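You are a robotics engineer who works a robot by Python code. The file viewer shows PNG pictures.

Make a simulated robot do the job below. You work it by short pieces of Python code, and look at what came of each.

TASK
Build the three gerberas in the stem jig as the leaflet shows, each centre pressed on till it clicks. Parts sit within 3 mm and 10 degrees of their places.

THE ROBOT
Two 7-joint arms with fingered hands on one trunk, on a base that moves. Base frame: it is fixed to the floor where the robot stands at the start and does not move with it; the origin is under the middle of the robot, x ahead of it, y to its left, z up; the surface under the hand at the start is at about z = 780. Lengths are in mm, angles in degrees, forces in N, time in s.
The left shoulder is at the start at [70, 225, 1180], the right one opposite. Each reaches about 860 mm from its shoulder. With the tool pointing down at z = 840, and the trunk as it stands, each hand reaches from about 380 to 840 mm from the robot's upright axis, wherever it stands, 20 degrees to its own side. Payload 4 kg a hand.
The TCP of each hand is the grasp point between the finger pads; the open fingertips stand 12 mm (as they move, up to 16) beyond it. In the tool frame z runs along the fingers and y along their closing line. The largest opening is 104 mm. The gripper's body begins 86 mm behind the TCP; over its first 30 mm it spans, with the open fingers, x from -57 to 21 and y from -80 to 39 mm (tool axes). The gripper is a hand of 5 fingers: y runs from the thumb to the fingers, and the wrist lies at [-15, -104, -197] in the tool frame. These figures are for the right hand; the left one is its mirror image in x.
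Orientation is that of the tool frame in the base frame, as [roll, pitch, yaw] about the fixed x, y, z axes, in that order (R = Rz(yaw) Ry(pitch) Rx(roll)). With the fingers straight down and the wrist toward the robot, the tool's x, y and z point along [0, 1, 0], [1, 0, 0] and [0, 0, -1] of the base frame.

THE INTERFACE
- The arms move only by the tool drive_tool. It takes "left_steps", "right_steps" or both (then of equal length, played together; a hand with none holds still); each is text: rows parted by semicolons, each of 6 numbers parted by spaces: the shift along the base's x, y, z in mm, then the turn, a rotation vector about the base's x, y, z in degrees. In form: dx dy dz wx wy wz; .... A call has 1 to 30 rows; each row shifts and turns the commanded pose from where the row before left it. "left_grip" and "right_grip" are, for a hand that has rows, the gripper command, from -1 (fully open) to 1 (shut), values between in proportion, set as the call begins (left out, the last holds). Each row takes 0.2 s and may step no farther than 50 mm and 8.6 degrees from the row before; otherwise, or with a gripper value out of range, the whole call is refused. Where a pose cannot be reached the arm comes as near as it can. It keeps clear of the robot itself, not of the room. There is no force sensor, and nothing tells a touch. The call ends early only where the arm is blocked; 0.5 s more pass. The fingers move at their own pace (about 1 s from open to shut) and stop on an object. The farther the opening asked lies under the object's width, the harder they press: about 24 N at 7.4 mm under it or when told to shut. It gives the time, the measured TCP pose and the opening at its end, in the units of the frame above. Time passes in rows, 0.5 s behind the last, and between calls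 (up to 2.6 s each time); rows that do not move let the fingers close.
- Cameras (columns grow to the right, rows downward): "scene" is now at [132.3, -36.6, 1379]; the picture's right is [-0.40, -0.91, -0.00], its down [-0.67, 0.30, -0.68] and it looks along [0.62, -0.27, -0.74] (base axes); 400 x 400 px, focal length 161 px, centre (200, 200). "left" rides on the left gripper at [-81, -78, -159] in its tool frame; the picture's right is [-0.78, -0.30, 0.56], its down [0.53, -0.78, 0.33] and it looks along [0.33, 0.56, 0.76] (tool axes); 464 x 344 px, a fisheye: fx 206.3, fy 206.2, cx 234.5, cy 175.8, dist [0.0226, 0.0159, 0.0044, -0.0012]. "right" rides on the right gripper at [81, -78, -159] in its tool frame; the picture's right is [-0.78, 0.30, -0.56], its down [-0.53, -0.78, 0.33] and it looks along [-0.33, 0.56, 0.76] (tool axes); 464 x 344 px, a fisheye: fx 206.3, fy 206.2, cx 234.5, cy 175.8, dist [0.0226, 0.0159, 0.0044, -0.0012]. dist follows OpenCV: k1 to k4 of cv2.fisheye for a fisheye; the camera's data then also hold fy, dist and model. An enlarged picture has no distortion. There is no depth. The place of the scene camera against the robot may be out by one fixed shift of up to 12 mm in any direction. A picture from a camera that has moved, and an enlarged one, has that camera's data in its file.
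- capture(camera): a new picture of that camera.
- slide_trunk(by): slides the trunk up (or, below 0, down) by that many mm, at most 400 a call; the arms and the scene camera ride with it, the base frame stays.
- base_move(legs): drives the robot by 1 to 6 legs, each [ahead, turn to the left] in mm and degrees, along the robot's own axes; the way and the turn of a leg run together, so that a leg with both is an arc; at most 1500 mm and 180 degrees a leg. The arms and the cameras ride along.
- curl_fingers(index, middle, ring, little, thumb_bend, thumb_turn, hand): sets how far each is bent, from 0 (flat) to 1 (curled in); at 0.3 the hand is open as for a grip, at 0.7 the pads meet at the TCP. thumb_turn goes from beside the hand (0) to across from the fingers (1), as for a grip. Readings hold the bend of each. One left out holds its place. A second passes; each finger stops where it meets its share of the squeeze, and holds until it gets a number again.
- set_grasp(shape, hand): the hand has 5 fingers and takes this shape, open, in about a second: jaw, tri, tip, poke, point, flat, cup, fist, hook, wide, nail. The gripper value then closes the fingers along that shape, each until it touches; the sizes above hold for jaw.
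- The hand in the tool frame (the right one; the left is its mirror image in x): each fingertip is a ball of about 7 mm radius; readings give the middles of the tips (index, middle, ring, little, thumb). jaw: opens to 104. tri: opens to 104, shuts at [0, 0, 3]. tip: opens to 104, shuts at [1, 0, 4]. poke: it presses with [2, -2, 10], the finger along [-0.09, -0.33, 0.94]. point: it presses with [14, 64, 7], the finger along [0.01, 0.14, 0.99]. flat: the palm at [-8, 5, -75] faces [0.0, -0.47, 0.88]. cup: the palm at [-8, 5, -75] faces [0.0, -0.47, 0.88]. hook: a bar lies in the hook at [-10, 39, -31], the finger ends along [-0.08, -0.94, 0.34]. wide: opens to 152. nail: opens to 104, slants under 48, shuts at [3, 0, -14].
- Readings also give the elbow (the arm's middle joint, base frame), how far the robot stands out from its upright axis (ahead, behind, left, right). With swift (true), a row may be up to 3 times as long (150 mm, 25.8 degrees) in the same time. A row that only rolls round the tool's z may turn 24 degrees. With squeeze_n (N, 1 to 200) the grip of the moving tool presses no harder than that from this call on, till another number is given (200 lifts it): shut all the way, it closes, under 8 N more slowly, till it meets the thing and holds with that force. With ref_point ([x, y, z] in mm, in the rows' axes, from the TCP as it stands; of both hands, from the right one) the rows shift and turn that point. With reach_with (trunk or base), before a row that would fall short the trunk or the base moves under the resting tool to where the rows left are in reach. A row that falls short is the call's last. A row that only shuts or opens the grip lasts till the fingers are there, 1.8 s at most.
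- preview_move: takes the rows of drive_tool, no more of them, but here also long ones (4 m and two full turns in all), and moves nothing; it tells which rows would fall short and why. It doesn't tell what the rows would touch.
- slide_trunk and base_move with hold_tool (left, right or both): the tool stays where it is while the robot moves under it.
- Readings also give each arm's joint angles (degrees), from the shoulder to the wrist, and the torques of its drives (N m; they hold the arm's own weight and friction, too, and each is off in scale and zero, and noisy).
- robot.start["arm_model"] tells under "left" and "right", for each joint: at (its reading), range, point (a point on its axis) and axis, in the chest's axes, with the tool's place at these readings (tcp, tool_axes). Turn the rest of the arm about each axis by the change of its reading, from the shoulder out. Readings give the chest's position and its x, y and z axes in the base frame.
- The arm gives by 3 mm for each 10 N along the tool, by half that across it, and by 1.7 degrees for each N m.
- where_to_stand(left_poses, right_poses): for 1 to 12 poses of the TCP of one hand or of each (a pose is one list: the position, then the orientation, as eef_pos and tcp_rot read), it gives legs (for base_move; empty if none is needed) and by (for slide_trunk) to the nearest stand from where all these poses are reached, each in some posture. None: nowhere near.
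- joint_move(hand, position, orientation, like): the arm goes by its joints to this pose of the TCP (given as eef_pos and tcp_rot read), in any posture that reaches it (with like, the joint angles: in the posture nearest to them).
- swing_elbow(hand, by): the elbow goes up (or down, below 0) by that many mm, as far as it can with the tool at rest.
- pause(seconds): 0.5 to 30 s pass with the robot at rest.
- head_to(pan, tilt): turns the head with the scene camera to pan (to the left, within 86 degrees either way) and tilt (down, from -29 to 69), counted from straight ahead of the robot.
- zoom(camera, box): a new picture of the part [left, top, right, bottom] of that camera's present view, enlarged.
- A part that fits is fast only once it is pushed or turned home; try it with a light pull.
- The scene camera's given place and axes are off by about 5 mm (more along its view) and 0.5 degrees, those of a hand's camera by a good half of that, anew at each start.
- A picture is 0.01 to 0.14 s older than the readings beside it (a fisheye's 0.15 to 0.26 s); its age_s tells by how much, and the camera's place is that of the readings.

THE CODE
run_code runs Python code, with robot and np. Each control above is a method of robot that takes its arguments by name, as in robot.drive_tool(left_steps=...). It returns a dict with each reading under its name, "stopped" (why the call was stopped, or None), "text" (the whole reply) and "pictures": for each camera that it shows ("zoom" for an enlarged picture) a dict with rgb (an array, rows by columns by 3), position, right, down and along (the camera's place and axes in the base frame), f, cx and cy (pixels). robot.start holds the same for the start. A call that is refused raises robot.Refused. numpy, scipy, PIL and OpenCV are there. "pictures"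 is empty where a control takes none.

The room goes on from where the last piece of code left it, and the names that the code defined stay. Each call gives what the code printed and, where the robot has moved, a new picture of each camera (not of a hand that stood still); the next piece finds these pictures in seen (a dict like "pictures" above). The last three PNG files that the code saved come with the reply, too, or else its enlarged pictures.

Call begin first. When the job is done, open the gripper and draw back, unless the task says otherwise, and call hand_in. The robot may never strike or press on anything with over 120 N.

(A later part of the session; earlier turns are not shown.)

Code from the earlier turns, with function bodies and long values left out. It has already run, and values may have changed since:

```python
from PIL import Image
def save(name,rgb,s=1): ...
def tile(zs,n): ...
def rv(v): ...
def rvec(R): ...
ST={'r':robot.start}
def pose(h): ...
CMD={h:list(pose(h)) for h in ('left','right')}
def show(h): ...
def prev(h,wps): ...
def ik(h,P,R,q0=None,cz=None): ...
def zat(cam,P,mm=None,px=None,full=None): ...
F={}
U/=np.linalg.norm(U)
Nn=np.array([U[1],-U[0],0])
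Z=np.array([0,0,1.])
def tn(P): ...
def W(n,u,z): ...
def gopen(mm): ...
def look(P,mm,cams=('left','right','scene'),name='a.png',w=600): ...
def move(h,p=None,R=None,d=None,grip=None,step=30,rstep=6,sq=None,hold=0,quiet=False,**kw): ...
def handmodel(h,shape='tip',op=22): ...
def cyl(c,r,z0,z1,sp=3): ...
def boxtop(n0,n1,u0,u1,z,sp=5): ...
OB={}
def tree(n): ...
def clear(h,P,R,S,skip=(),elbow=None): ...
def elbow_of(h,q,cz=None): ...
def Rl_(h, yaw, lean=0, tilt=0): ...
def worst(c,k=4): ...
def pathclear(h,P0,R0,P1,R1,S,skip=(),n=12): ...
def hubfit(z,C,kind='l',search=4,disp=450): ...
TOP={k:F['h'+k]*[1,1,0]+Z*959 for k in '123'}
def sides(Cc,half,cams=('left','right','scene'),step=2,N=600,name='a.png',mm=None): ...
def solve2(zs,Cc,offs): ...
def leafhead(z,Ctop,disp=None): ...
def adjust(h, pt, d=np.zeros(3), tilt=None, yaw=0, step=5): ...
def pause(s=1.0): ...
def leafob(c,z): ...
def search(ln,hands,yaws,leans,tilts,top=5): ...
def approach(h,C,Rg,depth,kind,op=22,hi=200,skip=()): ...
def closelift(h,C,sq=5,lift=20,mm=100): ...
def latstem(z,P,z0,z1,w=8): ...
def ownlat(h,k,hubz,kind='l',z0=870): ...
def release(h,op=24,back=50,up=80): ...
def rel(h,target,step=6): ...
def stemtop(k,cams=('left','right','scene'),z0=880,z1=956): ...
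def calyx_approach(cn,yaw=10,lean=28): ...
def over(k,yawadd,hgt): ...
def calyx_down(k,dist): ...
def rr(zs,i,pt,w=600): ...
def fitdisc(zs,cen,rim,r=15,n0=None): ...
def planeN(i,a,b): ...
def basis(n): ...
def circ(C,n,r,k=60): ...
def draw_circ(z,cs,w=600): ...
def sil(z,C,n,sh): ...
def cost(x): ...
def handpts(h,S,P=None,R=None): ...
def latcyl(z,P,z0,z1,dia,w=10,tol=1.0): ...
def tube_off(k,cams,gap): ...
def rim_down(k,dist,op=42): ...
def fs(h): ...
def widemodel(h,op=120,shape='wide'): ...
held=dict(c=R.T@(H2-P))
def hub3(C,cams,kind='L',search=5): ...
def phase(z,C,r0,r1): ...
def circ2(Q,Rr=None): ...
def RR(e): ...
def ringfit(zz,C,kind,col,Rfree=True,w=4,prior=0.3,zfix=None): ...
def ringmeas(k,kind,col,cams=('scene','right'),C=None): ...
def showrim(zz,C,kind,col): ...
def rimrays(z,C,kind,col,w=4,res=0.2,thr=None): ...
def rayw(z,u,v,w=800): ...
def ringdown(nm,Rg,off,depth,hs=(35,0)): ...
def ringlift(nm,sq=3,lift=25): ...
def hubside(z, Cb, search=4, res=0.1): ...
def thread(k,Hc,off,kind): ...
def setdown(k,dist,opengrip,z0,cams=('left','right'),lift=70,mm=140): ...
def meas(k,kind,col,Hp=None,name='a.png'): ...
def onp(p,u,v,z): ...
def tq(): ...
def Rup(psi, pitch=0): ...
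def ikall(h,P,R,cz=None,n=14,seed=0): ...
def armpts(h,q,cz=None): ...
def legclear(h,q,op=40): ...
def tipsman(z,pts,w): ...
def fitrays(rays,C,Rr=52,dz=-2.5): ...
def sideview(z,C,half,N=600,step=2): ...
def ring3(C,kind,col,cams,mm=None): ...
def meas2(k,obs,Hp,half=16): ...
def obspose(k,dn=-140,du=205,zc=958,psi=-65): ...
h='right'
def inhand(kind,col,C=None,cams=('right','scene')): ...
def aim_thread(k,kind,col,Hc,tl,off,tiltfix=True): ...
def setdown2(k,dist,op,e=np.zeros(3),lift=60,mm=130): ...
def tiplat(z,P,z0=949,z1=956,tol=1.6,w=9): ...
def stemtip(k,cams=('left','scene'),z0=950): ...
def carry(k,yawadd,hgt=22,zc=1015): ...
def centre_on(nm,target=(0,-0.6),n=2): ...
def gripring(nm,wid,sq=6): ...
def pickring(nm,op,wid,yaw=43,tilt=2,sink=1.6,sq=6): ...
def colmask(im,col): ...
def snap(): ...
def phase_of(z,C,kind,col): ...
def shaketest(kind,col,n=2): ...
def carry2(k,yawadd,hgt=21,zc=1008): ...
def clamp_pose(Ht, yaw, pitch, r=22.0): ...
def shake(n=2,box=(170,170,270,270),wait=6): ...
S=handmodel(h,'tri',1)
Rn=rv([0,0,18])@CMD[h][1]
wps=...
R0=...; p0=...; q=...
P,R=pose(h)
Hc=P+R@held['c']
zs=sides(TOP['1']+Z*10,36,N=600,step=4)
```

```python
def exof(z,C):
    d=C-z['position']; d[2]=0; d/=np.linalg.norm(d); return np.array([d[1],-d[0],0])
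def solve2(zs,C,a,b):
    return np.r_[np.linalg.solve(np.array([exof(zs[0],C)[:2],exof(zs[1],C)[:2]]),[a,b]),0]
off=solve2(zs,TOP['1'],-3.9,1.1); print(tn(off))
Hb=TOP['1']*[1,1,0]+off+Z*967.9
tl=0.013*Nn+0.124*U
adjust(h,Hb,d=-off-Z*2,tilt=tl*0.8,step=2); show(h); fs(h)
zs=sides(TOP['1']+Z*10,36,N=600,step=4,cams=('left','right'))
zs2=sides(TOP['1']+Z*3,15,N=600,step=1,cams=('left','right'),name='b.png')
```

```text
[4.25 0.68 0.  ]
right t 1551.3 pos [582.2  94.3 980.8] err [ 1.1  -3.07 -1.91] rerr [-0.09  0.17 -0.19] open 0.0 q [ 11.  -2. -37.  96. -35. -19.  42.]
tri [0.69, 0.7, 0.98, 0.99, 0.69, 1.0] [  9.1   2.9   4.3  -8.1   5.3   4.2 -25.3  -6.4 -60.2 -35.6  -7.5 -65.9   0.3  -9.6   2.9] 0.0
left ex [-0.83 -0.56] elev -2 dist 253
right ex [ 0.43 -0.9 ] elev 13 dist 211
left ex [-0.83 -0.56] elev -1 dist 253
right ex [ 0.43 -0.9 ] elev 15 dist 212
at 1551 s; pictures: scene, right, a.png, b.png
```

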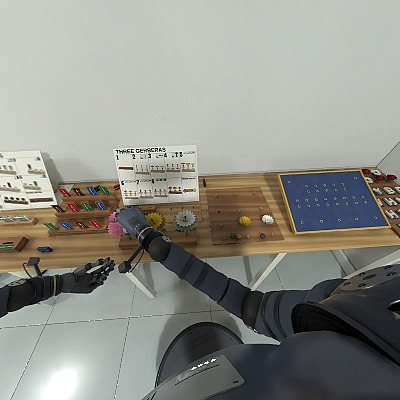

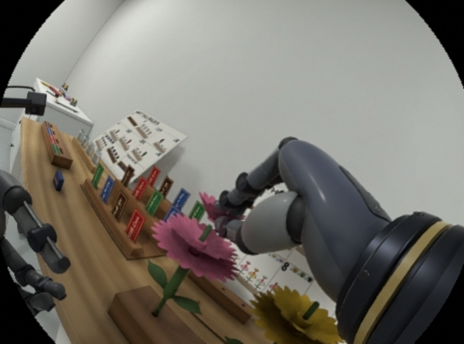

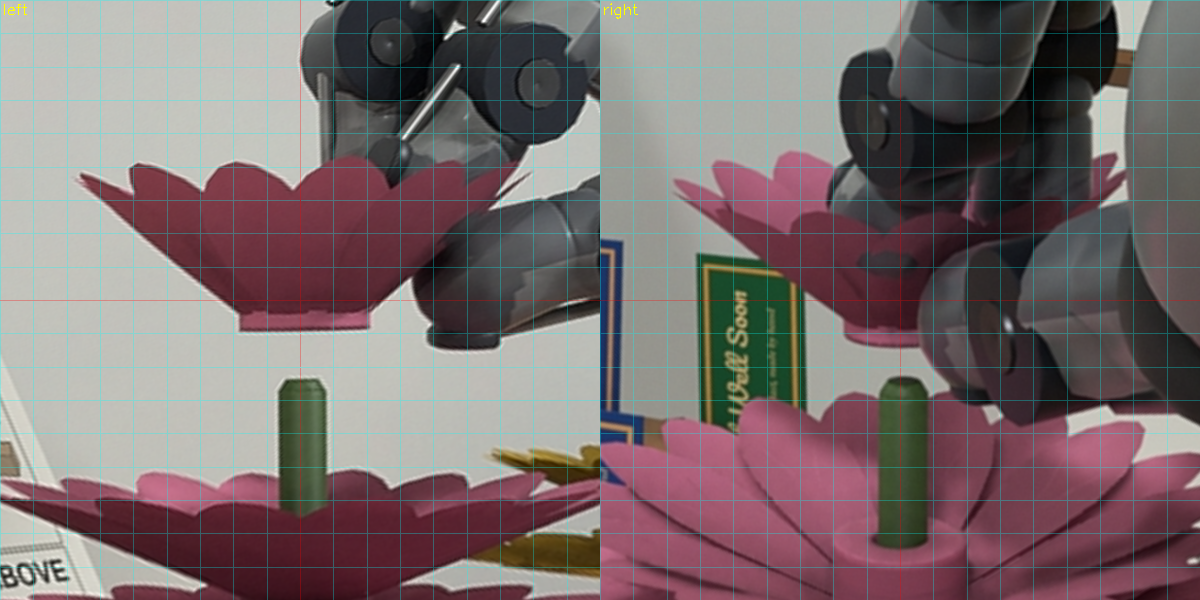

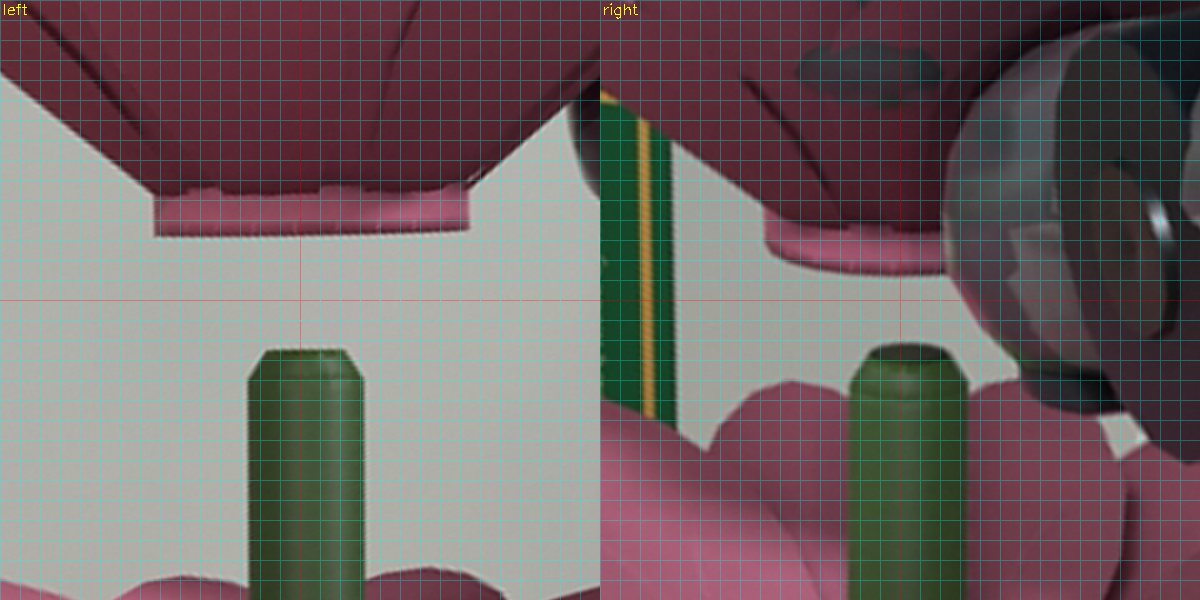

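```python
off=solve2(zs2,TOP['1'],0.3,0.6); tq()
move(h,d=-off-Z*4,step=2,quiet=True); move(h,d=-Z*7,step=1.5,quiet=True); pause(0.6); tq(); fs(h)
zs=sides(TOP['1']+Z*0,36,N=600,step=4,cams=('left','right'))
```

```text
[ 8.01 -4.17  0.15 10.73 -0.18  0.94  0.11] [582.2  94.3 980.8] [ 9.1  2.9  4.3  0.3 -9.6  2.9]
[ 8.31 -4.29  0.48 10.38 -0.18  0.97  0.07] [583.   95.6 969.8] [ 9.1  2.9  4.3  0.3 -9.6  2.9]
tri [0.69, 0.7, 0.98, 0.99, 0.69, 1.0] [  9.1   2.9   4.3  -8.1   5.3   4.2 -25.3  -6.4 -60.2 -35.6  -7.5 -65.9   0.3  -9.6   2.9] 0.0
left ex [-0.83 -0.56] elev 0 dist 253
right ex [ 0.42 -0.91] elev 13 dist 209
at 1554 s; pictures: scene, right, left, a.png
```

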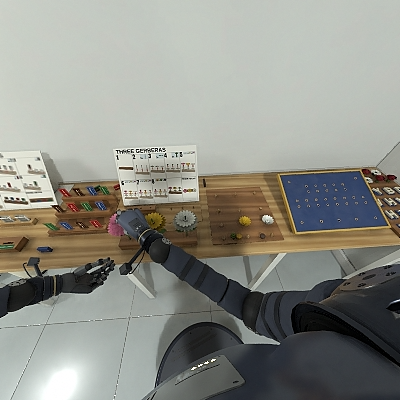

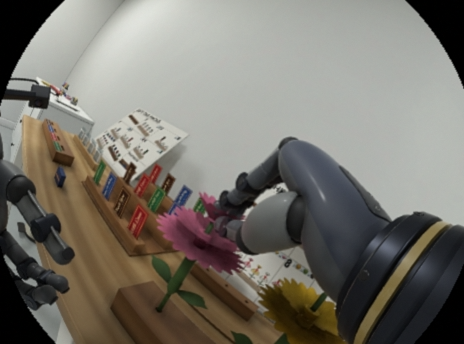

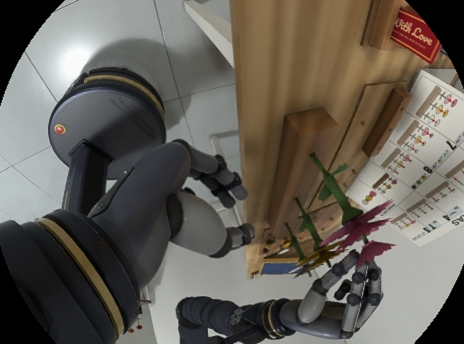

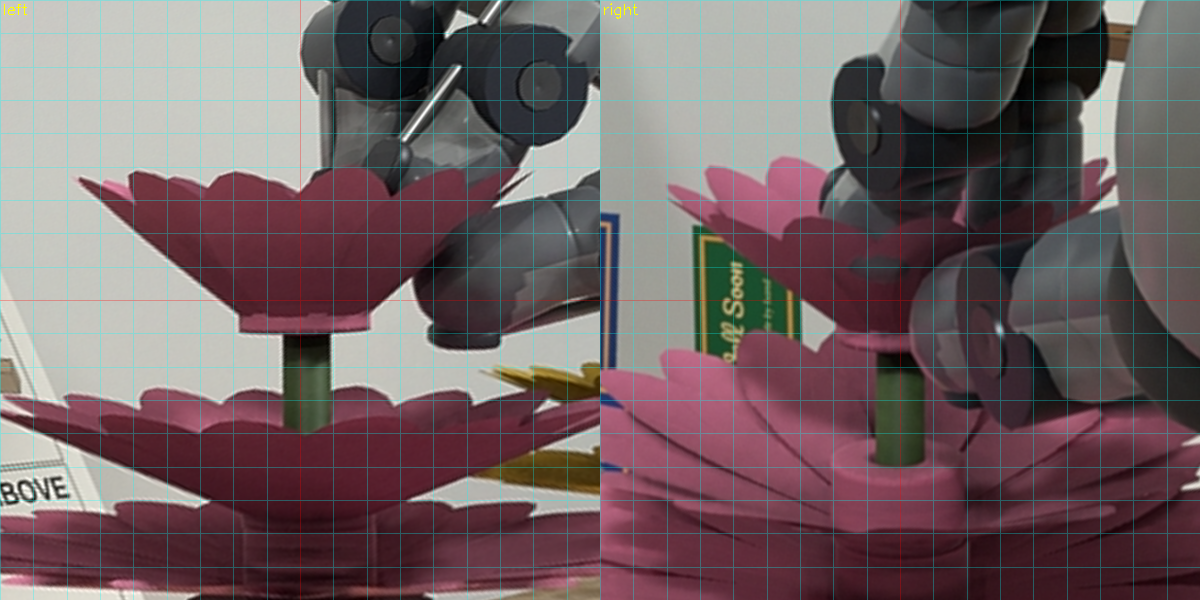

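```python
def clamp_release(k,down):
    move(h,d=-Z*down,step=1.5,quiet=True); pause(0.6); tq()
    z1=sides(TOP[k]-Z*4,36,N=600,step=4,cams=('left','right'),name='a.png')
    P,R=pose(h); f=R[:,2]*[1,1,0]; f/=np.linalg.norm(f)
    move(h,d=R[:,1]*4,grip=gopen(16),step=1.5,hold=3,quiet=True); pause(0.6); fs(h); tq()
    z1=sides(TOP[k]-Z*4,36,N=600,step=4,cams=('left','right'),name='b.png')
    return f
f=clamp_release('1',7)
```

```text
[ 8.18 -3.88  0.25 10.52 -0.17  0.84  0.1 ] [582.   95.3 962.7] [ 9.1  2.9  4.3  0.3 -9.6  2.9]
left ex [-0.83 -0.56] elev 1 dist 253
right ex [ 0.42 -0.91] elev 13 dist 209
tri [0.63, 0.63, 0.95, 0.97, 0.63, 1.0] [  8.   16.4   3.6  -8.5  14.9   3.2 -25.2  -6.7 -54.6 -36.9  -8.3 -62.2   1.4 -15.6   2.7] 17.2
[ 7.85 -4.05  0.54 10.66 -0.17  0.85  0.07] [585.1  96.6 967.8] [  8.   16.4   3.6   1.4 -15.6   2.7]
left ex [-0.83 -0.56] elev 1 dist 253
right ex [ 0.42 -0.91] elev 13 dist 208
at 1558 s; pictures: scene, right, a.png, b.png
```

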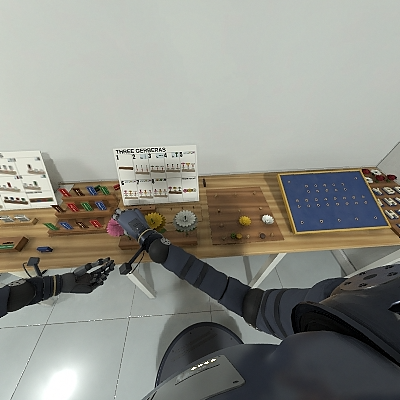

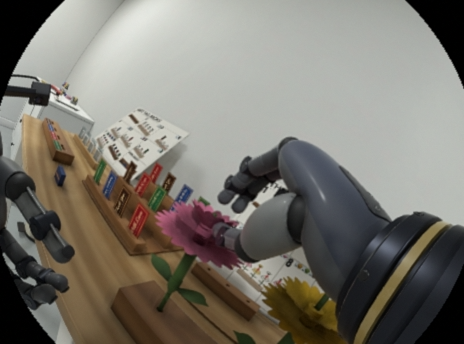

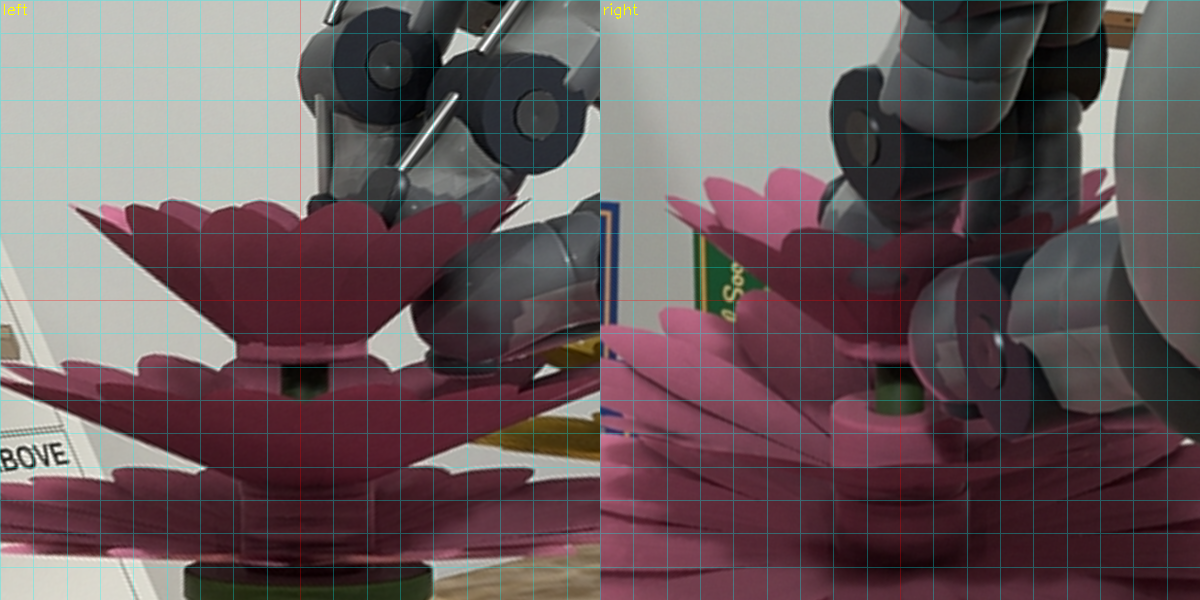

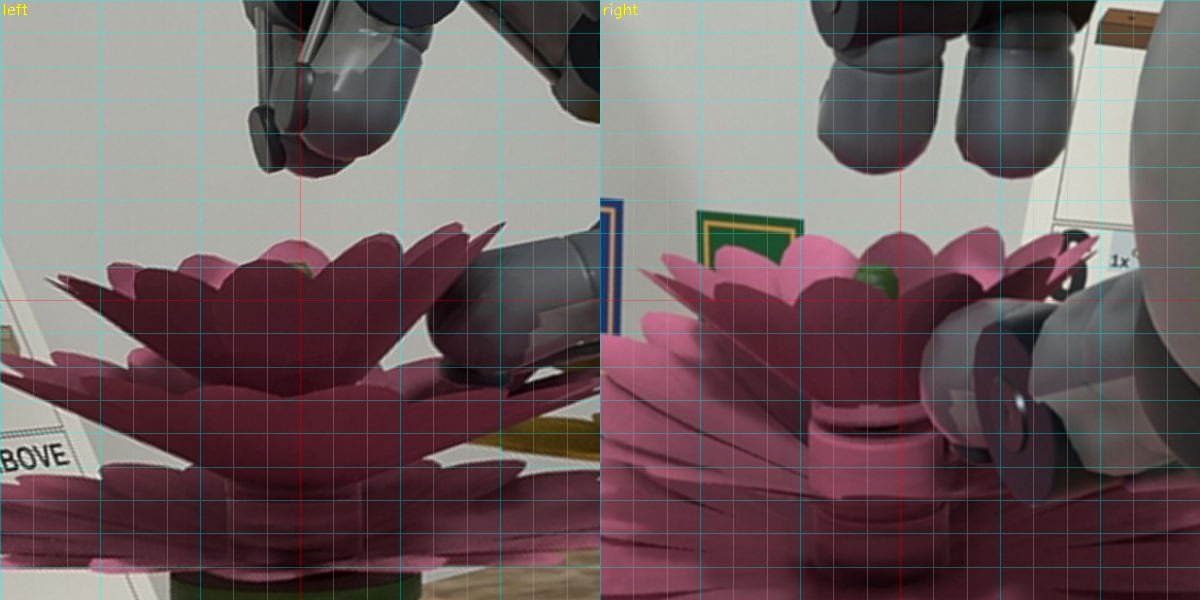

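```python
def clamp_out(k,f):
    move(h,d=-f*10+Z*3,step=2,quiet=True); move(h,d=-f*25+Z*10,step=4,quiet=True); move(h,d=-f*10+Z*45,step=10,quiet=True); pause(0.8); show(h)
    z1=sides(TOP[k]-Z*10,36,N=600,step=4,cams=('left','right','scene'),name='a.png')
    zs=look(TOP[k]-Z*10,120,name='b.png')
clamp_out('1',f)
z=zat('scene',TOP['1']-Z*9,mm=76); print(phase_of(z,TOP['1']-Z*9,'S','p'))
stemtip('1',z0=953)
```

```text
right t 1563.8 pos [ 545.2   75.8 1024.3] err [ 1.38 -1.68 -1.65] rerr [-0.09  0.17 -0.39] open 17.2 q [ 13.   7. -44. 110. -33. -32.  46.]
left ex [-0.83 -0.56] elev 2 dist 253
right ex [ 0.49 -0.87] elev 24 dist 268
scene ex [ 0.61 -0.79] elev 47 dist 700
(np.float64(4.9), np.float64(0.58), 3)
left None 0; scene 0.6000000000000768 6; KEPT [ 2.12 -0.67]
at 1564 s; pictures: scene, right, a.png, b.png
```

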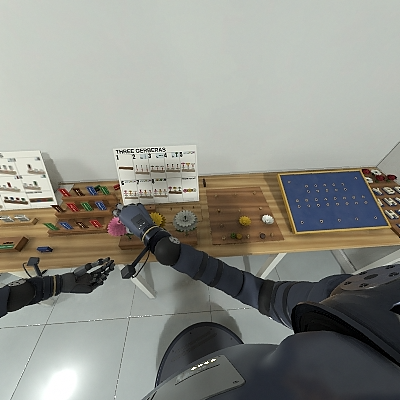

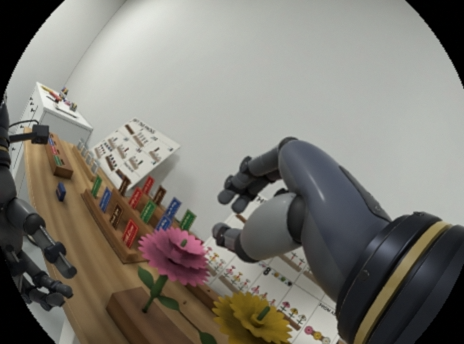

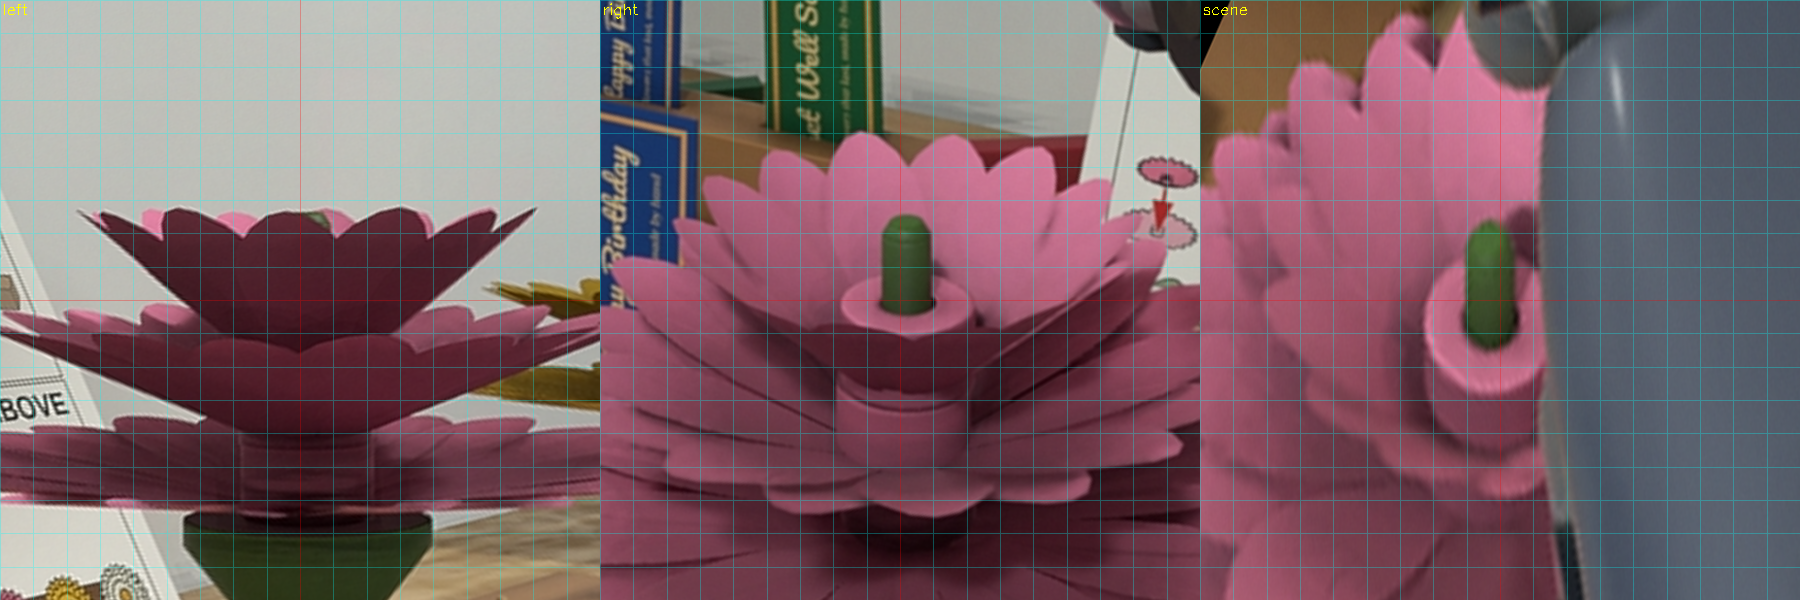

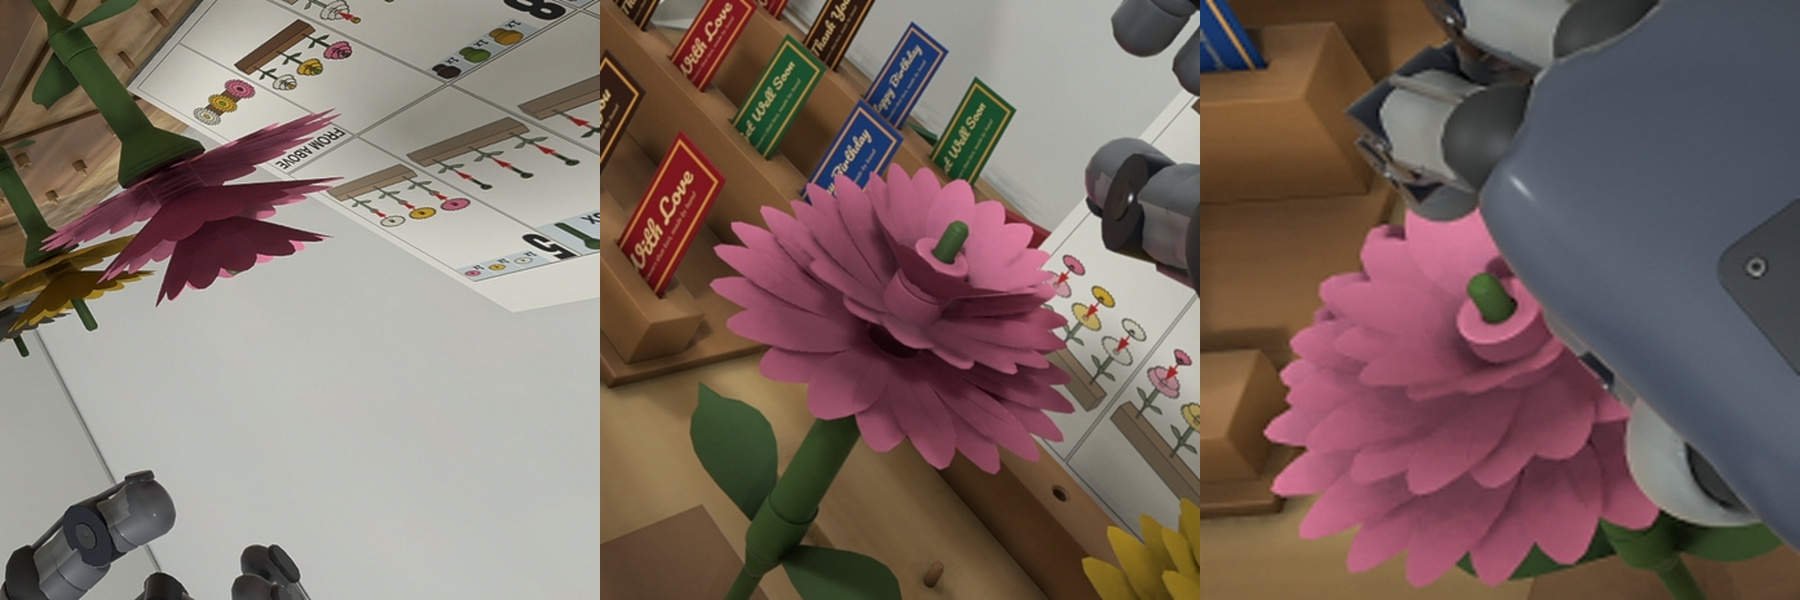

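```python
def ringcloud(C,Rr,dz):
    pts=[C+np.array([r*np.cos(a),r*np.sin(a),-6.8+(r-8)*(dz+6.8)/(Rr-8)]) for r in np.arange(8,Rr+.1,2) for a in np.radians(np.arange(0,360,6))]
    return np.array(pts)
OB['S1']=ringcloud(TOP['1']-Z*9,28,9.9)
S18=handmodel(h,'tri',18)
for nm in ('Sy','Sw'):
  for yaw in (10,16,22,28,34):
    Pc,Rc=clamp_pose(F[nm],yaw,50,18.0)
    q=ik(h,Pc,Rc,q0=[-4,28,-7,79,4,16,24])[0]
    print(nm,yaw,np.round(q),worst(clear(h,Pc,Rc,S18,skip=(nm,),elbow=elbow_of(h,q)),4))
print(tn(F['Sy']),tn(F['Sw']))
```

```text
Sy 10 [-27.  29.   1.  95.  60.  23. -29.] [('pegs', 0.0), ('table', 6.0), ('centres', 24.5), ('Sw', 46.8)]
Sy 16 [-27.  26.   8.  92.  22.  18.   6.] [('table', 6.0), ('pegs', 6.2), ('centres', 31.0), ('Sw', 40.7)]
Sy 22 [ -8.  64. -49.  90.  85.  52. -22.] [('table', 6.0), ('pegs', 11.8), ('centres', 22.8), ('Sw', 35.1)]
Sy 28 [ -5.  66. -52.  86.  77.  52. -13.] [('table', 6.0), ('centres', 14.7), ('pegs', 17.8), ('Sw', 30.3)]
Sy 34 [ -3.  67. -53.  82.  67.  51.  -3.] [('table', 6.0), ('centres', 7.3), ('pegs', 23.5), ('Sw', 26.5)]
Sw 10 [-24.  16.  31.  85. -33.  26.  55.] [('pegs', -0.0), ('table', 6.1), ('centres', 26.3), ('board', 30.3)]
Sw 16 [-22.  17.  34.  81. -43.  35.  64.] [('table', 6.1), ('pegs', 6.2), ('board', 24.0), ('centres', 32.8)]
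Sw 22 [-20.  19.  36.  77. -48.  44.  68.] [('table', 6.1), ('pegs', 11.7), ('board', 18.0), ('centres', 38.8)]
Sw 28 [-18.  23.  36.  72. -48.  51.  69.] [('table', 6.1), ('board', 12.5), ('pegs', 17.6), ('centres', 44.1)]
Sw 34 [-17.  28.  32.  66. -44.  57.  67.] [('table', 6.1), ('board', 8.9), ('pegs', 23.3), ('centres', 48.9)]
[ 584.66 -224.61  807.93] [ 584.37 -336.44  808.06]
at 1564 s; pictures: none, as the robot has not moved
```

```python
Pc,Rc=clamp_pose(F['Sy'],25,50,18.0)
Ph=Pc-Rc@[0,0,25]+Z*35
wps=[(W(560,-60,1024),Rc),(W(575,-200,960),Rc),(Ph,Rc)]
prev(h,wps)
p0,R0=CMD[h]
for p1,R1 in wps:
    print(pathclear(h,p0,R0,p1,R1,S18)); p0,R0=p1,R1
for p1,R1 in wps: move(h,p1,R1,step=25,rstep=3)
pause(0.5)
P,R=obspose('2',psi=-58); move('left',P,R,step=20); pause(0.6)
stemtip('2',z0=951)
zs=look(F['Sy'],90,cams=('right','scene'))
print(hub3(F['Sy'],('right','scene'))[0]-F['Sy'])
```

```text
every row is in reach
right fingertips at the last pose, as now bent (base frame): [[446.0, -409.0, 871.0], [447.0, -426.0, 870.0], [389.0, -446.0, 891.0], [384.0, -459.0, 895.0], [426.0, -417.0, 847.0]]
[('stem3', 45.2), ('stem2', 50.9), ('M3', 56.5), ('M2', 56.7), ('S1', 59.1)]
[('M3', 95.8), ('L3', 98.7), ('Sy', 120.6), ('stem3', 121.4), ('cal3', 130.5)]
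[('Sy', 30.4), ('pegs', 44.4), ('centres', 49.1), ('table', 57.0), ('Sw', 73.2)]
right t 1567.1 pos [ 506.1 -251.6 1022.4] err [ 0.98 -2.49 -1.6 ] rerr [-0.22  0.18 -0.16] open 17.2 q [-14.  41.  -9. 132. -24. -32.  58.]
right t 1568.8 pos [ 471.6 -388.   958.7] err [ 0.6  -2.28 -1.3 ] rerr [-0.22  0.18 -0.16] open 17.2 q [-33.  38.  16. 116. -24.  -0.  64.]
right t 1570.3 pos [ 432.5 -416.8  860.9] err [ 0.34 -1.29 -2.49] rerr [-0.2  -0.02 -0.26] open 17.2 q [-32.  25.  20. 100. -29.  21.  58.]
left t 1572.7 pos [448.4  58.5 879.4] err [ 0.91  0.56 -0.6 ] rerr [-0.12  0.08 -0.06] open 21.4 q [  75.   48. -125.  104.   -5.    8. -117.]
left -0.37499999999965644 10; scene 0.9750000000000243 10; top-hole [ 0.9  -0.66]
right [1.66 0.56 0.  ] 0.28
scene [ 0.24 -0.5   0.  ] 0.28
[-0.61  0.39  1.2 ]
at 1573 s; pictures: scene, right, left, a.png
```

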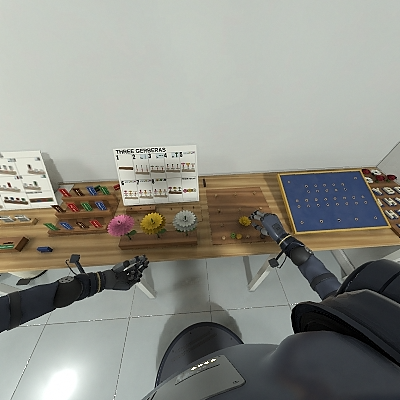

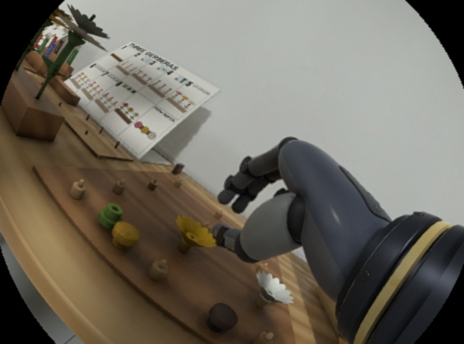

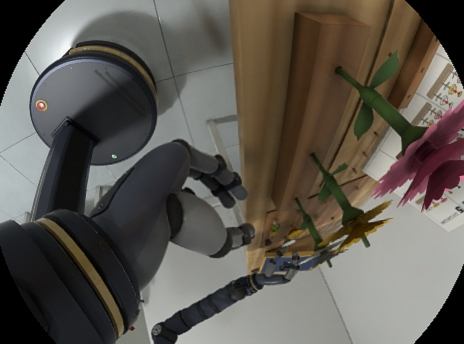

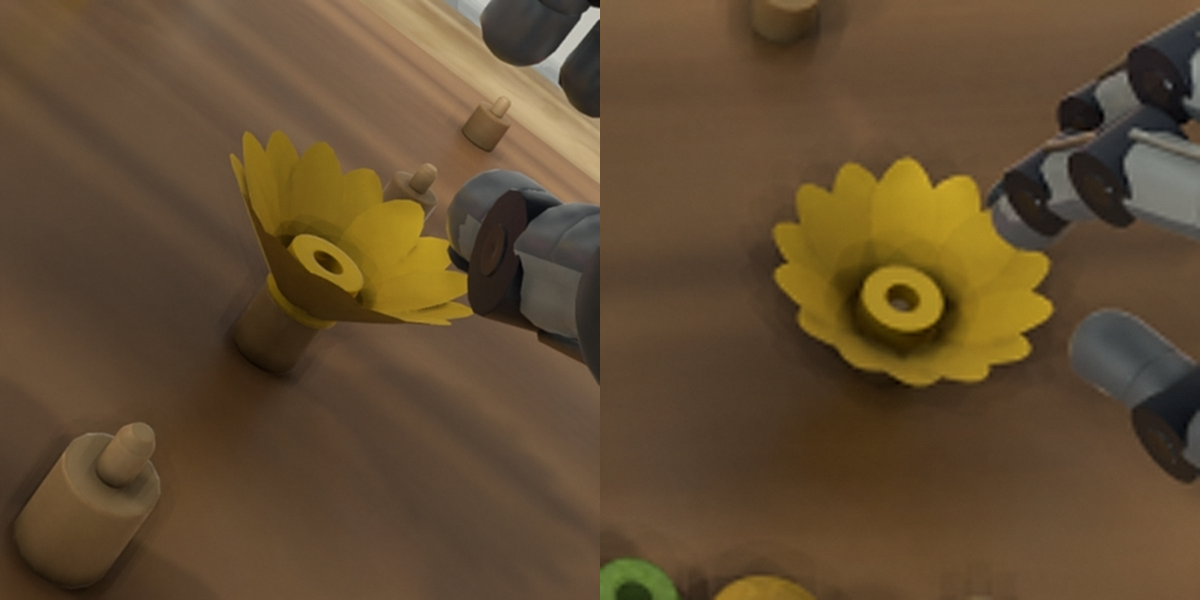

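```python
VC2=[zat('right',W(515,-176,797),mm=80),zat('right',W(515,-300,797),mm=60)]
Ht=F['Sy']+np.array([-0.3,0.2,0])
Pc,Rc=clamp_pose(Ht,25,50,17.5)
move(h,Pc-Rc@[0,0,25],Rc,step=8,quiet=True); pause(0.5); rel(h,Pc-Rc@[0,0,22],step=2)
rel(h,Pc-Rc@[0,0,6],step=3); rel(h,Pc,step=2); fs(h); tq()
P,R=pose(h); print(R.T@(Ht-P))
zs=look(Ht,80,cams=('right','scene'),name='a.png')
```

```text
right miss [-0.57 -2.05  1.16]
right miss [-0.6   0.88  0.15]
right miss [-0.57 -0.59 -1.3 ]
tri [0.63, 0.63, 0.95, 0.96, 0.63, 1.0] [  8.   16.4   3.6  -8.5  14.9   3.2 -25.2  -6.7 -54.6 -36.9  -8.3 -62.2   1.4 -15.6   2.7] 17.2
[1.13 4.69 2.08 9.13 0.32 0.78 0.07] [ 450.7 -414.   810.6] [  8.   16.4   3.6   1.4 -15.6   2.7]
[ 0.32 11.29 17.56]
at 1580 s; pictures: scene, right, left, a.png
```

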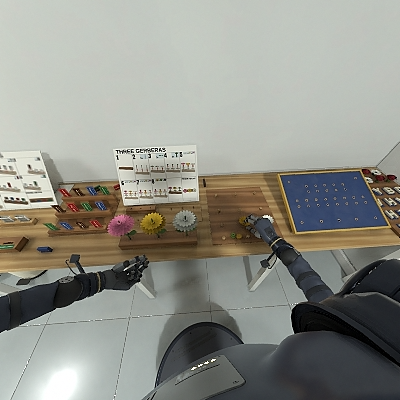

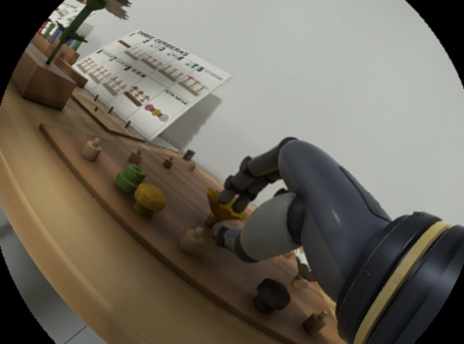

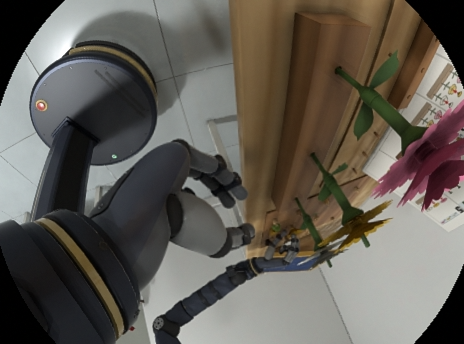

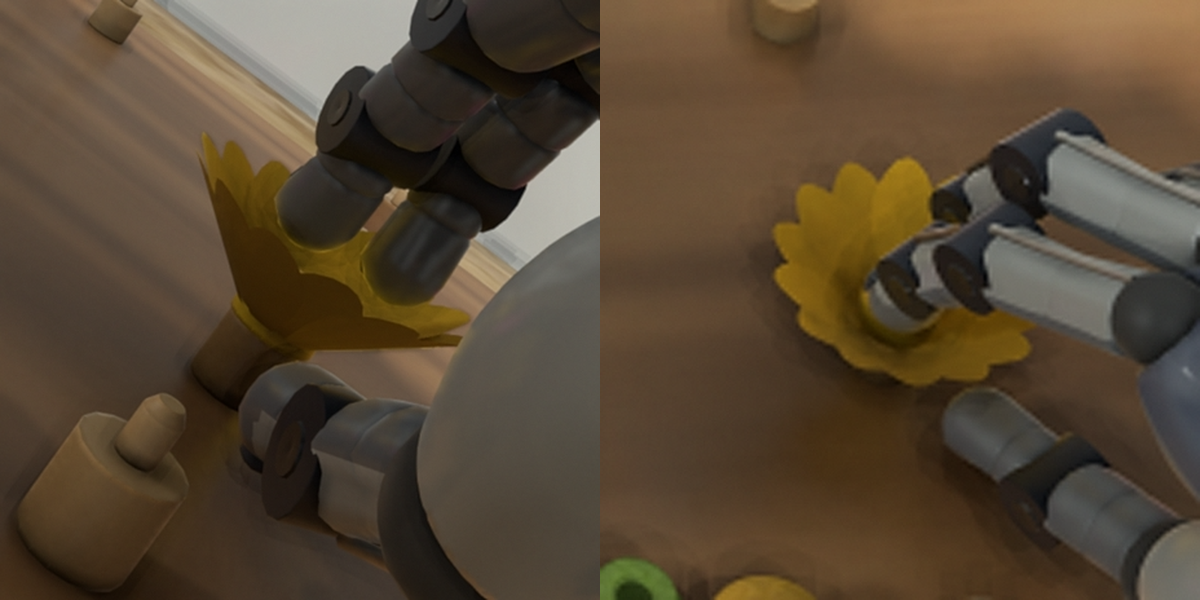

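```python
def clamp_close(Ht,col):
    P,R=pose(h); e=R.T@(Ht-P)-[0,9.0,17.3]
    move(h,d=R@e,step=1,quiet=True); pause(0.6); P,R=pose(h); print('in tool',R.T@(Ht-P))
    move(h,grip=1,sq=2.5,hold=10,quiet=True); pause(1.2); fs(h); tq()
    ims=[]
    def snap():
        P,R=pose(h); z=zat(h,P+R@[0,8,16],mm=80); ims.append(np.array(Image.fromarray(z['rgb']).resize((450,450)))); fs(h)
    snap()
    move(h,d=Z*3,step=1,quiet=True); move(h,d=Z*11,step=2,quiet=True); pause(0.8); snap(); tq()
    pause(4); snap()
    save('a.png',tile(ims,3))
    P,R=pose(h); zs=look(P+R@[0,8,16],80,cams=('right','scene'),name='b.png')
clamp_close(Ht,'y')
```

```text
in tool [ 1.96  6.93 16.92]
tri [0.69, 0.7, 0.98, 0.99, 0.69, 1.0] [  9.    7.1   3.7  -8.5   5.8   4.3 -25.1  -7.6 -60.2 -35.8  -7.8 -65.1   0.3  -8.5   3.2] 0.7
[1.18 4.54 2.44 8.85 0.35 0.76 0.08] [ 454.1 -415.2  813.5] [ 9.   7.1  3.7  0.3 -8.5  3.2]
tri [0.69, 0.7, 0.98, 0.99, 0.69, 1.0] [  9.    7.1   3.7  -8.5   5.8   4.3 -25.1  -7.6 -60.2 -35.8  -7.8 -65.1   0.3  -8.5   3.2] 0.7
tri [0.69, 0.7, 0.98, 0.99, 0.69, 1.0] [  9.    7.1   3.7  -8.5   5.8   4.3 -25.1  -7.6 -60.2 -35.8  -7.8 -65.1   0.3  -8.5   3.2] 0.6
[1.35 4.09 2.43 8.73 0.3  0.75 0.14] [ 453.3 -413.5  828.3] [ 9.   7.1  3.7  0.3 -8.5  3.2]
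tri [0.7, 0.7, 0.98, 0.99, 0.69, 1.0] [  8.9   6.2   4.1  -8.2   5.6   4.7 -25.1  -7.6 -60.2 -35.8  -7.8 -65.1   0.3  -8.5   3.2] 0.3
at 1593 s; pictures: scene, right, left, a.png, b.png
```

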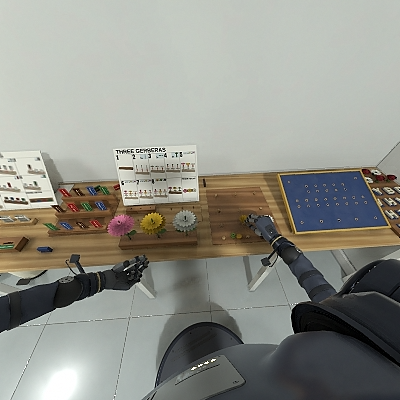

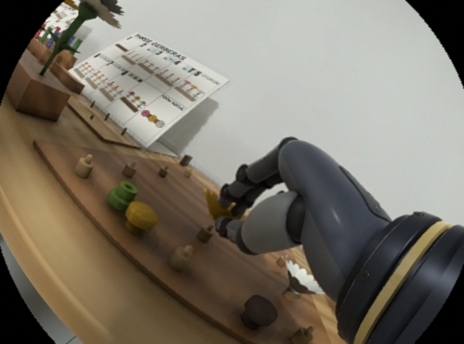

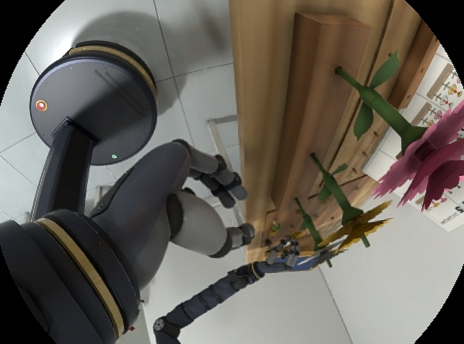

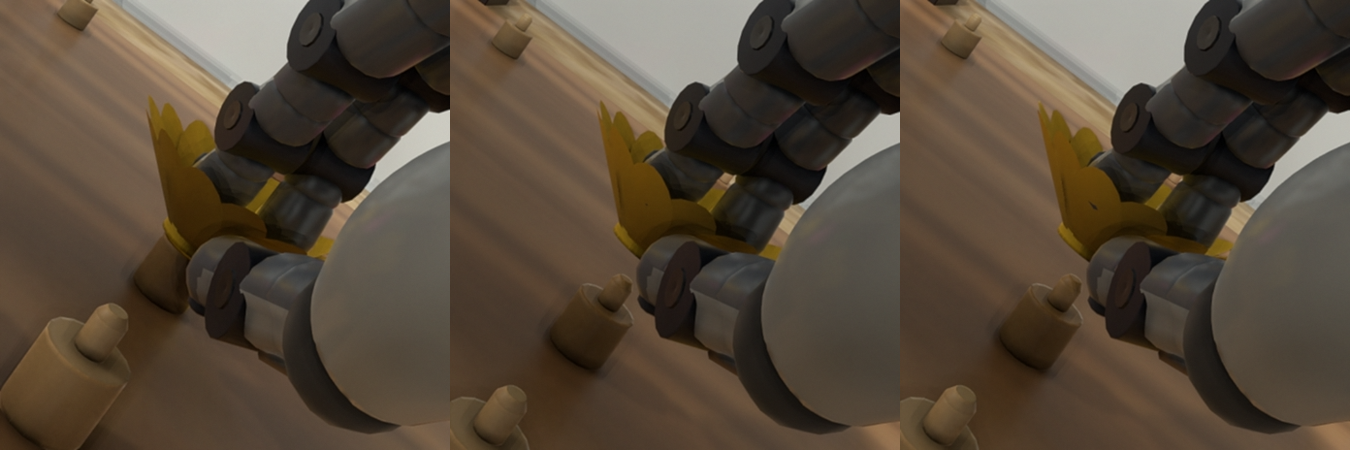

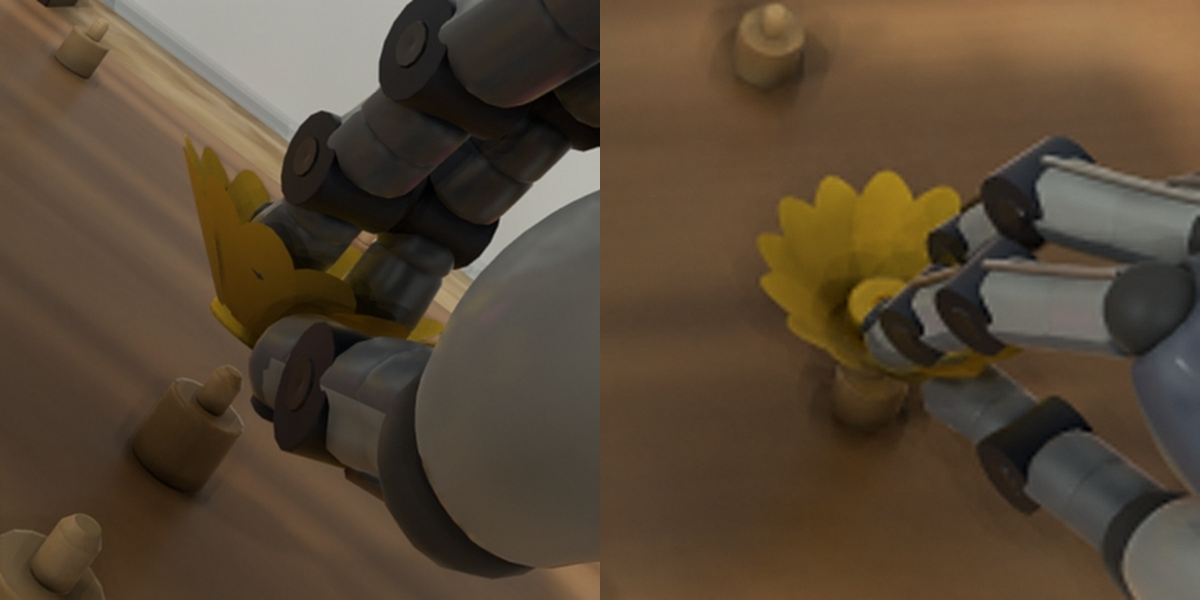

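```python
held['c']=np.array([1.0,8.0,16.5])
def shake2(n=3):
    ims=[]
    def snap():
        P,R=pose(h); z=zat(h,P+R@[0,8,16],mm=80); ims.append(np.array(Image.fromarray(z['rgb']).resize((450,450)))); fs(h)
    pause(4); snap()
    for i in range(n):
        for d in (Z,U,Nn): move(h,d=d*20,step=20,quiet=True); move(h,d=-d*20,step=20,quiet=True)
        pause(0.6); snap()
    save('a.png',tile(ims,n+1))
move(h,d=Z*8,step=4,quiet=True)
shake2()
```

```text
tri [0.7, 0.7, 0.98, 0.99, 0.69, 1.0] [  8.9   6.2   4.1  -8.7   6.3   4.1 -25.1  -7.6 -60.2 -35.8  -7.8 -65.1   0.3  -8.5   3.2] 0.4
tri [0.7, 0.7, 0.98, 0.99, 0.69, 1.0] [  8.9   6.2   4.1  -8.7   6.3   4.1 -25.1  -7.6 -60.2 -35.8  -7.8 -65.1   0.3  -8.5   3.2] 0.3
tri [0.7, 0.7, 0.98, 0.99, 0.69, 1.0] [  8.9   6.2   4.1  -8.7   6.3   4.1 -25.1  -7.6 -60.2 -35.8  -7.8 -65.1   0.3  -8.5   3.2] 0.3
tri [0.7, 0.7, 0.98, 0.99, 0.69, 1.0] [  8.9   6.2   4.1  -8.7   6.3   4.1 -25.1  -7.6 -60.2 -35.8  -7.8 -65.1   0.3  -8.5   3.2] 0.3
at 1613 s; pictures: scene, right, left, a.png
```

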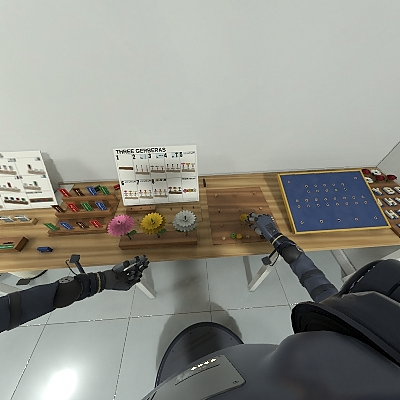

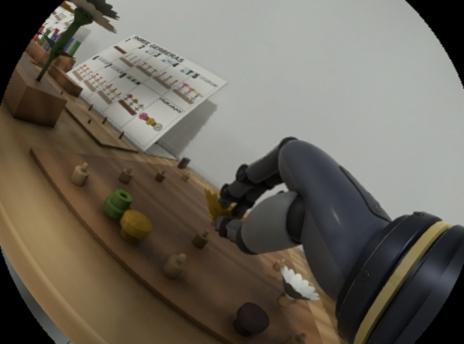

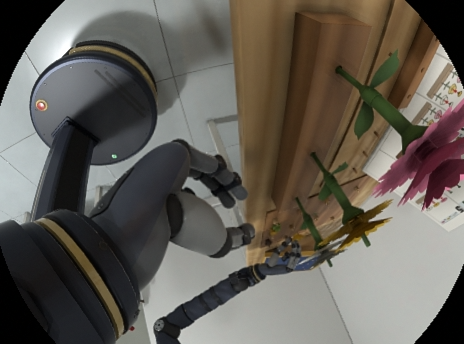

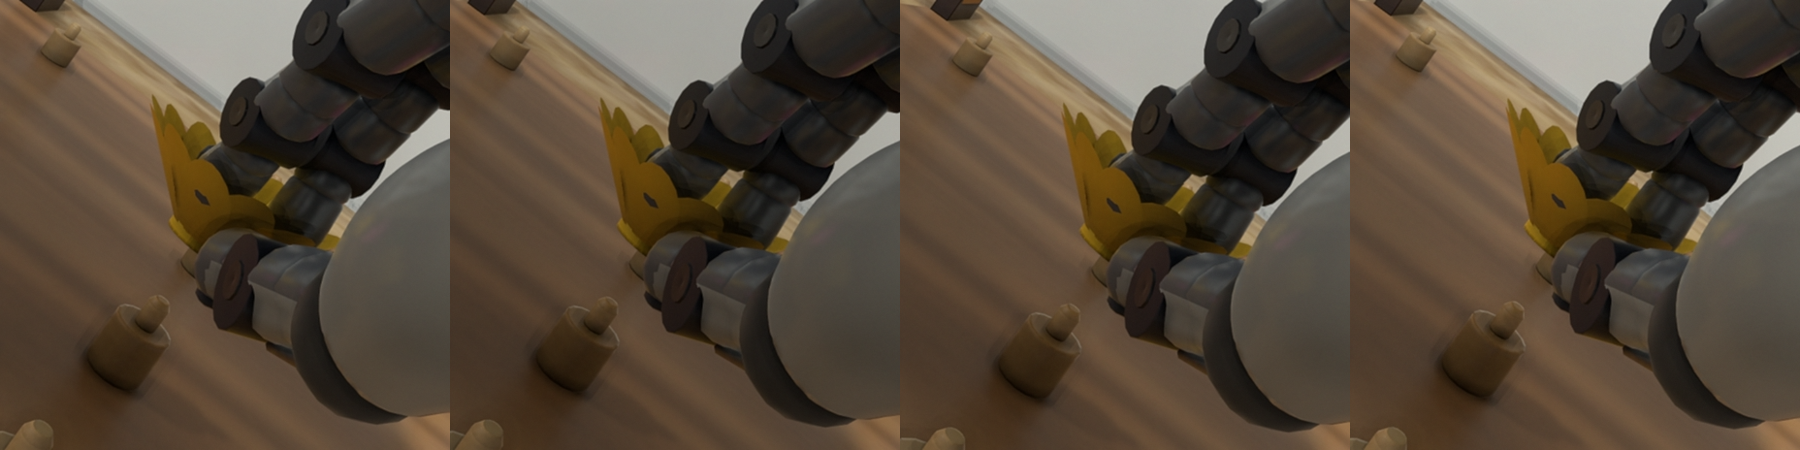

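```python
def carry3(k,yawadd=0):
    R0=CMD[h][1]; Rn=rv([0,0,yawadd])@R0; S=handmodel(h,'tri',1)
    P=CMD[h][0]
    wps=[(P+Z*50,R0),(W(620,-120,980),R0),(W(600,-60,1010),R0),(TOP[k]*[1,1,0]+Z*1005-Rn@held['c'],Rn),(TOP[k]*[1,1,0]+Z*982-Rn@held['c'],Rn)]
    r=prev(h,wps); assert 'every row' in r['text']
    p0,R0=CMD[h]
    for p1,R1 in wps:
        print(pathclear(h,p0,R0,p1,R1,S)); p0,R0=p1,R1
    for p1,R1 in wps[:3]: move(h,p1,R1,step=11,rstep=2)
    pause(0.5); P,R=pose(h); z=zat(h,P+R@[0,8,16],mm=80); save('b.png',z['rgb']); fs(h)
    move(h,*wps[3],step=13,rstep=2); pause(0.4)
    rel(h,TOP[k]*[1,1,0]+Z*980-Rn@held['c']); show(h)
    return sides(TOP[k]+Z*10,36,N=600,step=4,cams=('left','right'))
zs=carry3('2')
```

```text
every row is in reach
right fingertips at the last pose, as now bent (base frame): [[544.0, -6.0, 987.0], [545.0, -24.0, 987.0], [490.0, -45.0, 1018.0], [487.0, -56.0, 1022.0], [534.0, -16.0, 976.0]]
[('Sy', 4.6), ('pegs', 29.0), ('table', 36.4), ('centres', 37.1), ('Sw', 52.2)]
[('Sy', 53.6), ('pegs', 72.7), ('centres', 79.0), ('table', 86.4), ('Sw', 92.0)]
[('M3', 103.9), ('L3', 104.3), ('stem3', 130.8), ('cal3', 138.2), ('leaf3', 152.9)]
[('stem3', 39.0), ('stem2', 39.2), ('M3', 48.2), ('M2', 48.3), ('L2', 63.7)]
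[('stem2', 18.6), ('M2', 26.9), ('L2', 43.9), ('cal2', 47.9), ('M3', 67.7)]
right t 1614.6 pos [ 452.  -412.9  884.3] err [-0.74 -2.06 -1.95] rerr [-0.22  0.18 -0.16] open 0.3 q [-31.  29.  18. 103. -28.  15.  60.]
right t 1618.0 pos [ 541.1 -329.4  978.9] err [ 0.31 -3.3  -1.1 ] rerr [-0.31  0.07 -0.16] open 0.0 q [-15.  43.  -2. 116. -25. -16.  66.]
right t 1619.9 pos [ 543.1 -265.  1009.1] err [ 0.43 -2.12 -0.9 ] rerr [-0.21  0.08 -0.16] open 0.0 q [ -8.  43. -12. 124. -24. -30.  62.]
tri [0.7, 0.7, 0.98, 0.99, 0.69, 1.0] [  8.9   6.2   4.1  -8.7   6.3   4.1 -25.1  -7.6 -60.2 -35.8  -7.8 -65.1   0.3  -8.5   3.2] 0.0
right t 1624.7 pos [ 539.4  -16.2 1009.6] err [ 1.48 -2.29  0.12] rerr [-0.21  0.08 -0.16] open 0.0 q [  9.  10. -44. 117. -49. -52.  54.]
right miss [ 0.01 -2.12 -1.08]
right t 1627.2 pos [537.2 -15.9 983.4] err [ 0.76 -4.78 -0.66] rerr [-0.11  0.09  0.04] open 0.0 q [  9.  12. -47. 114. -53. -52.  61.]
left ex [-0.83 -0.56] elev -2 dist 253
right ex [ 0.06 -1.  ] elev 16 dist 209
at 1627 s; pictures: scene, right, left, b.png, a.png
```

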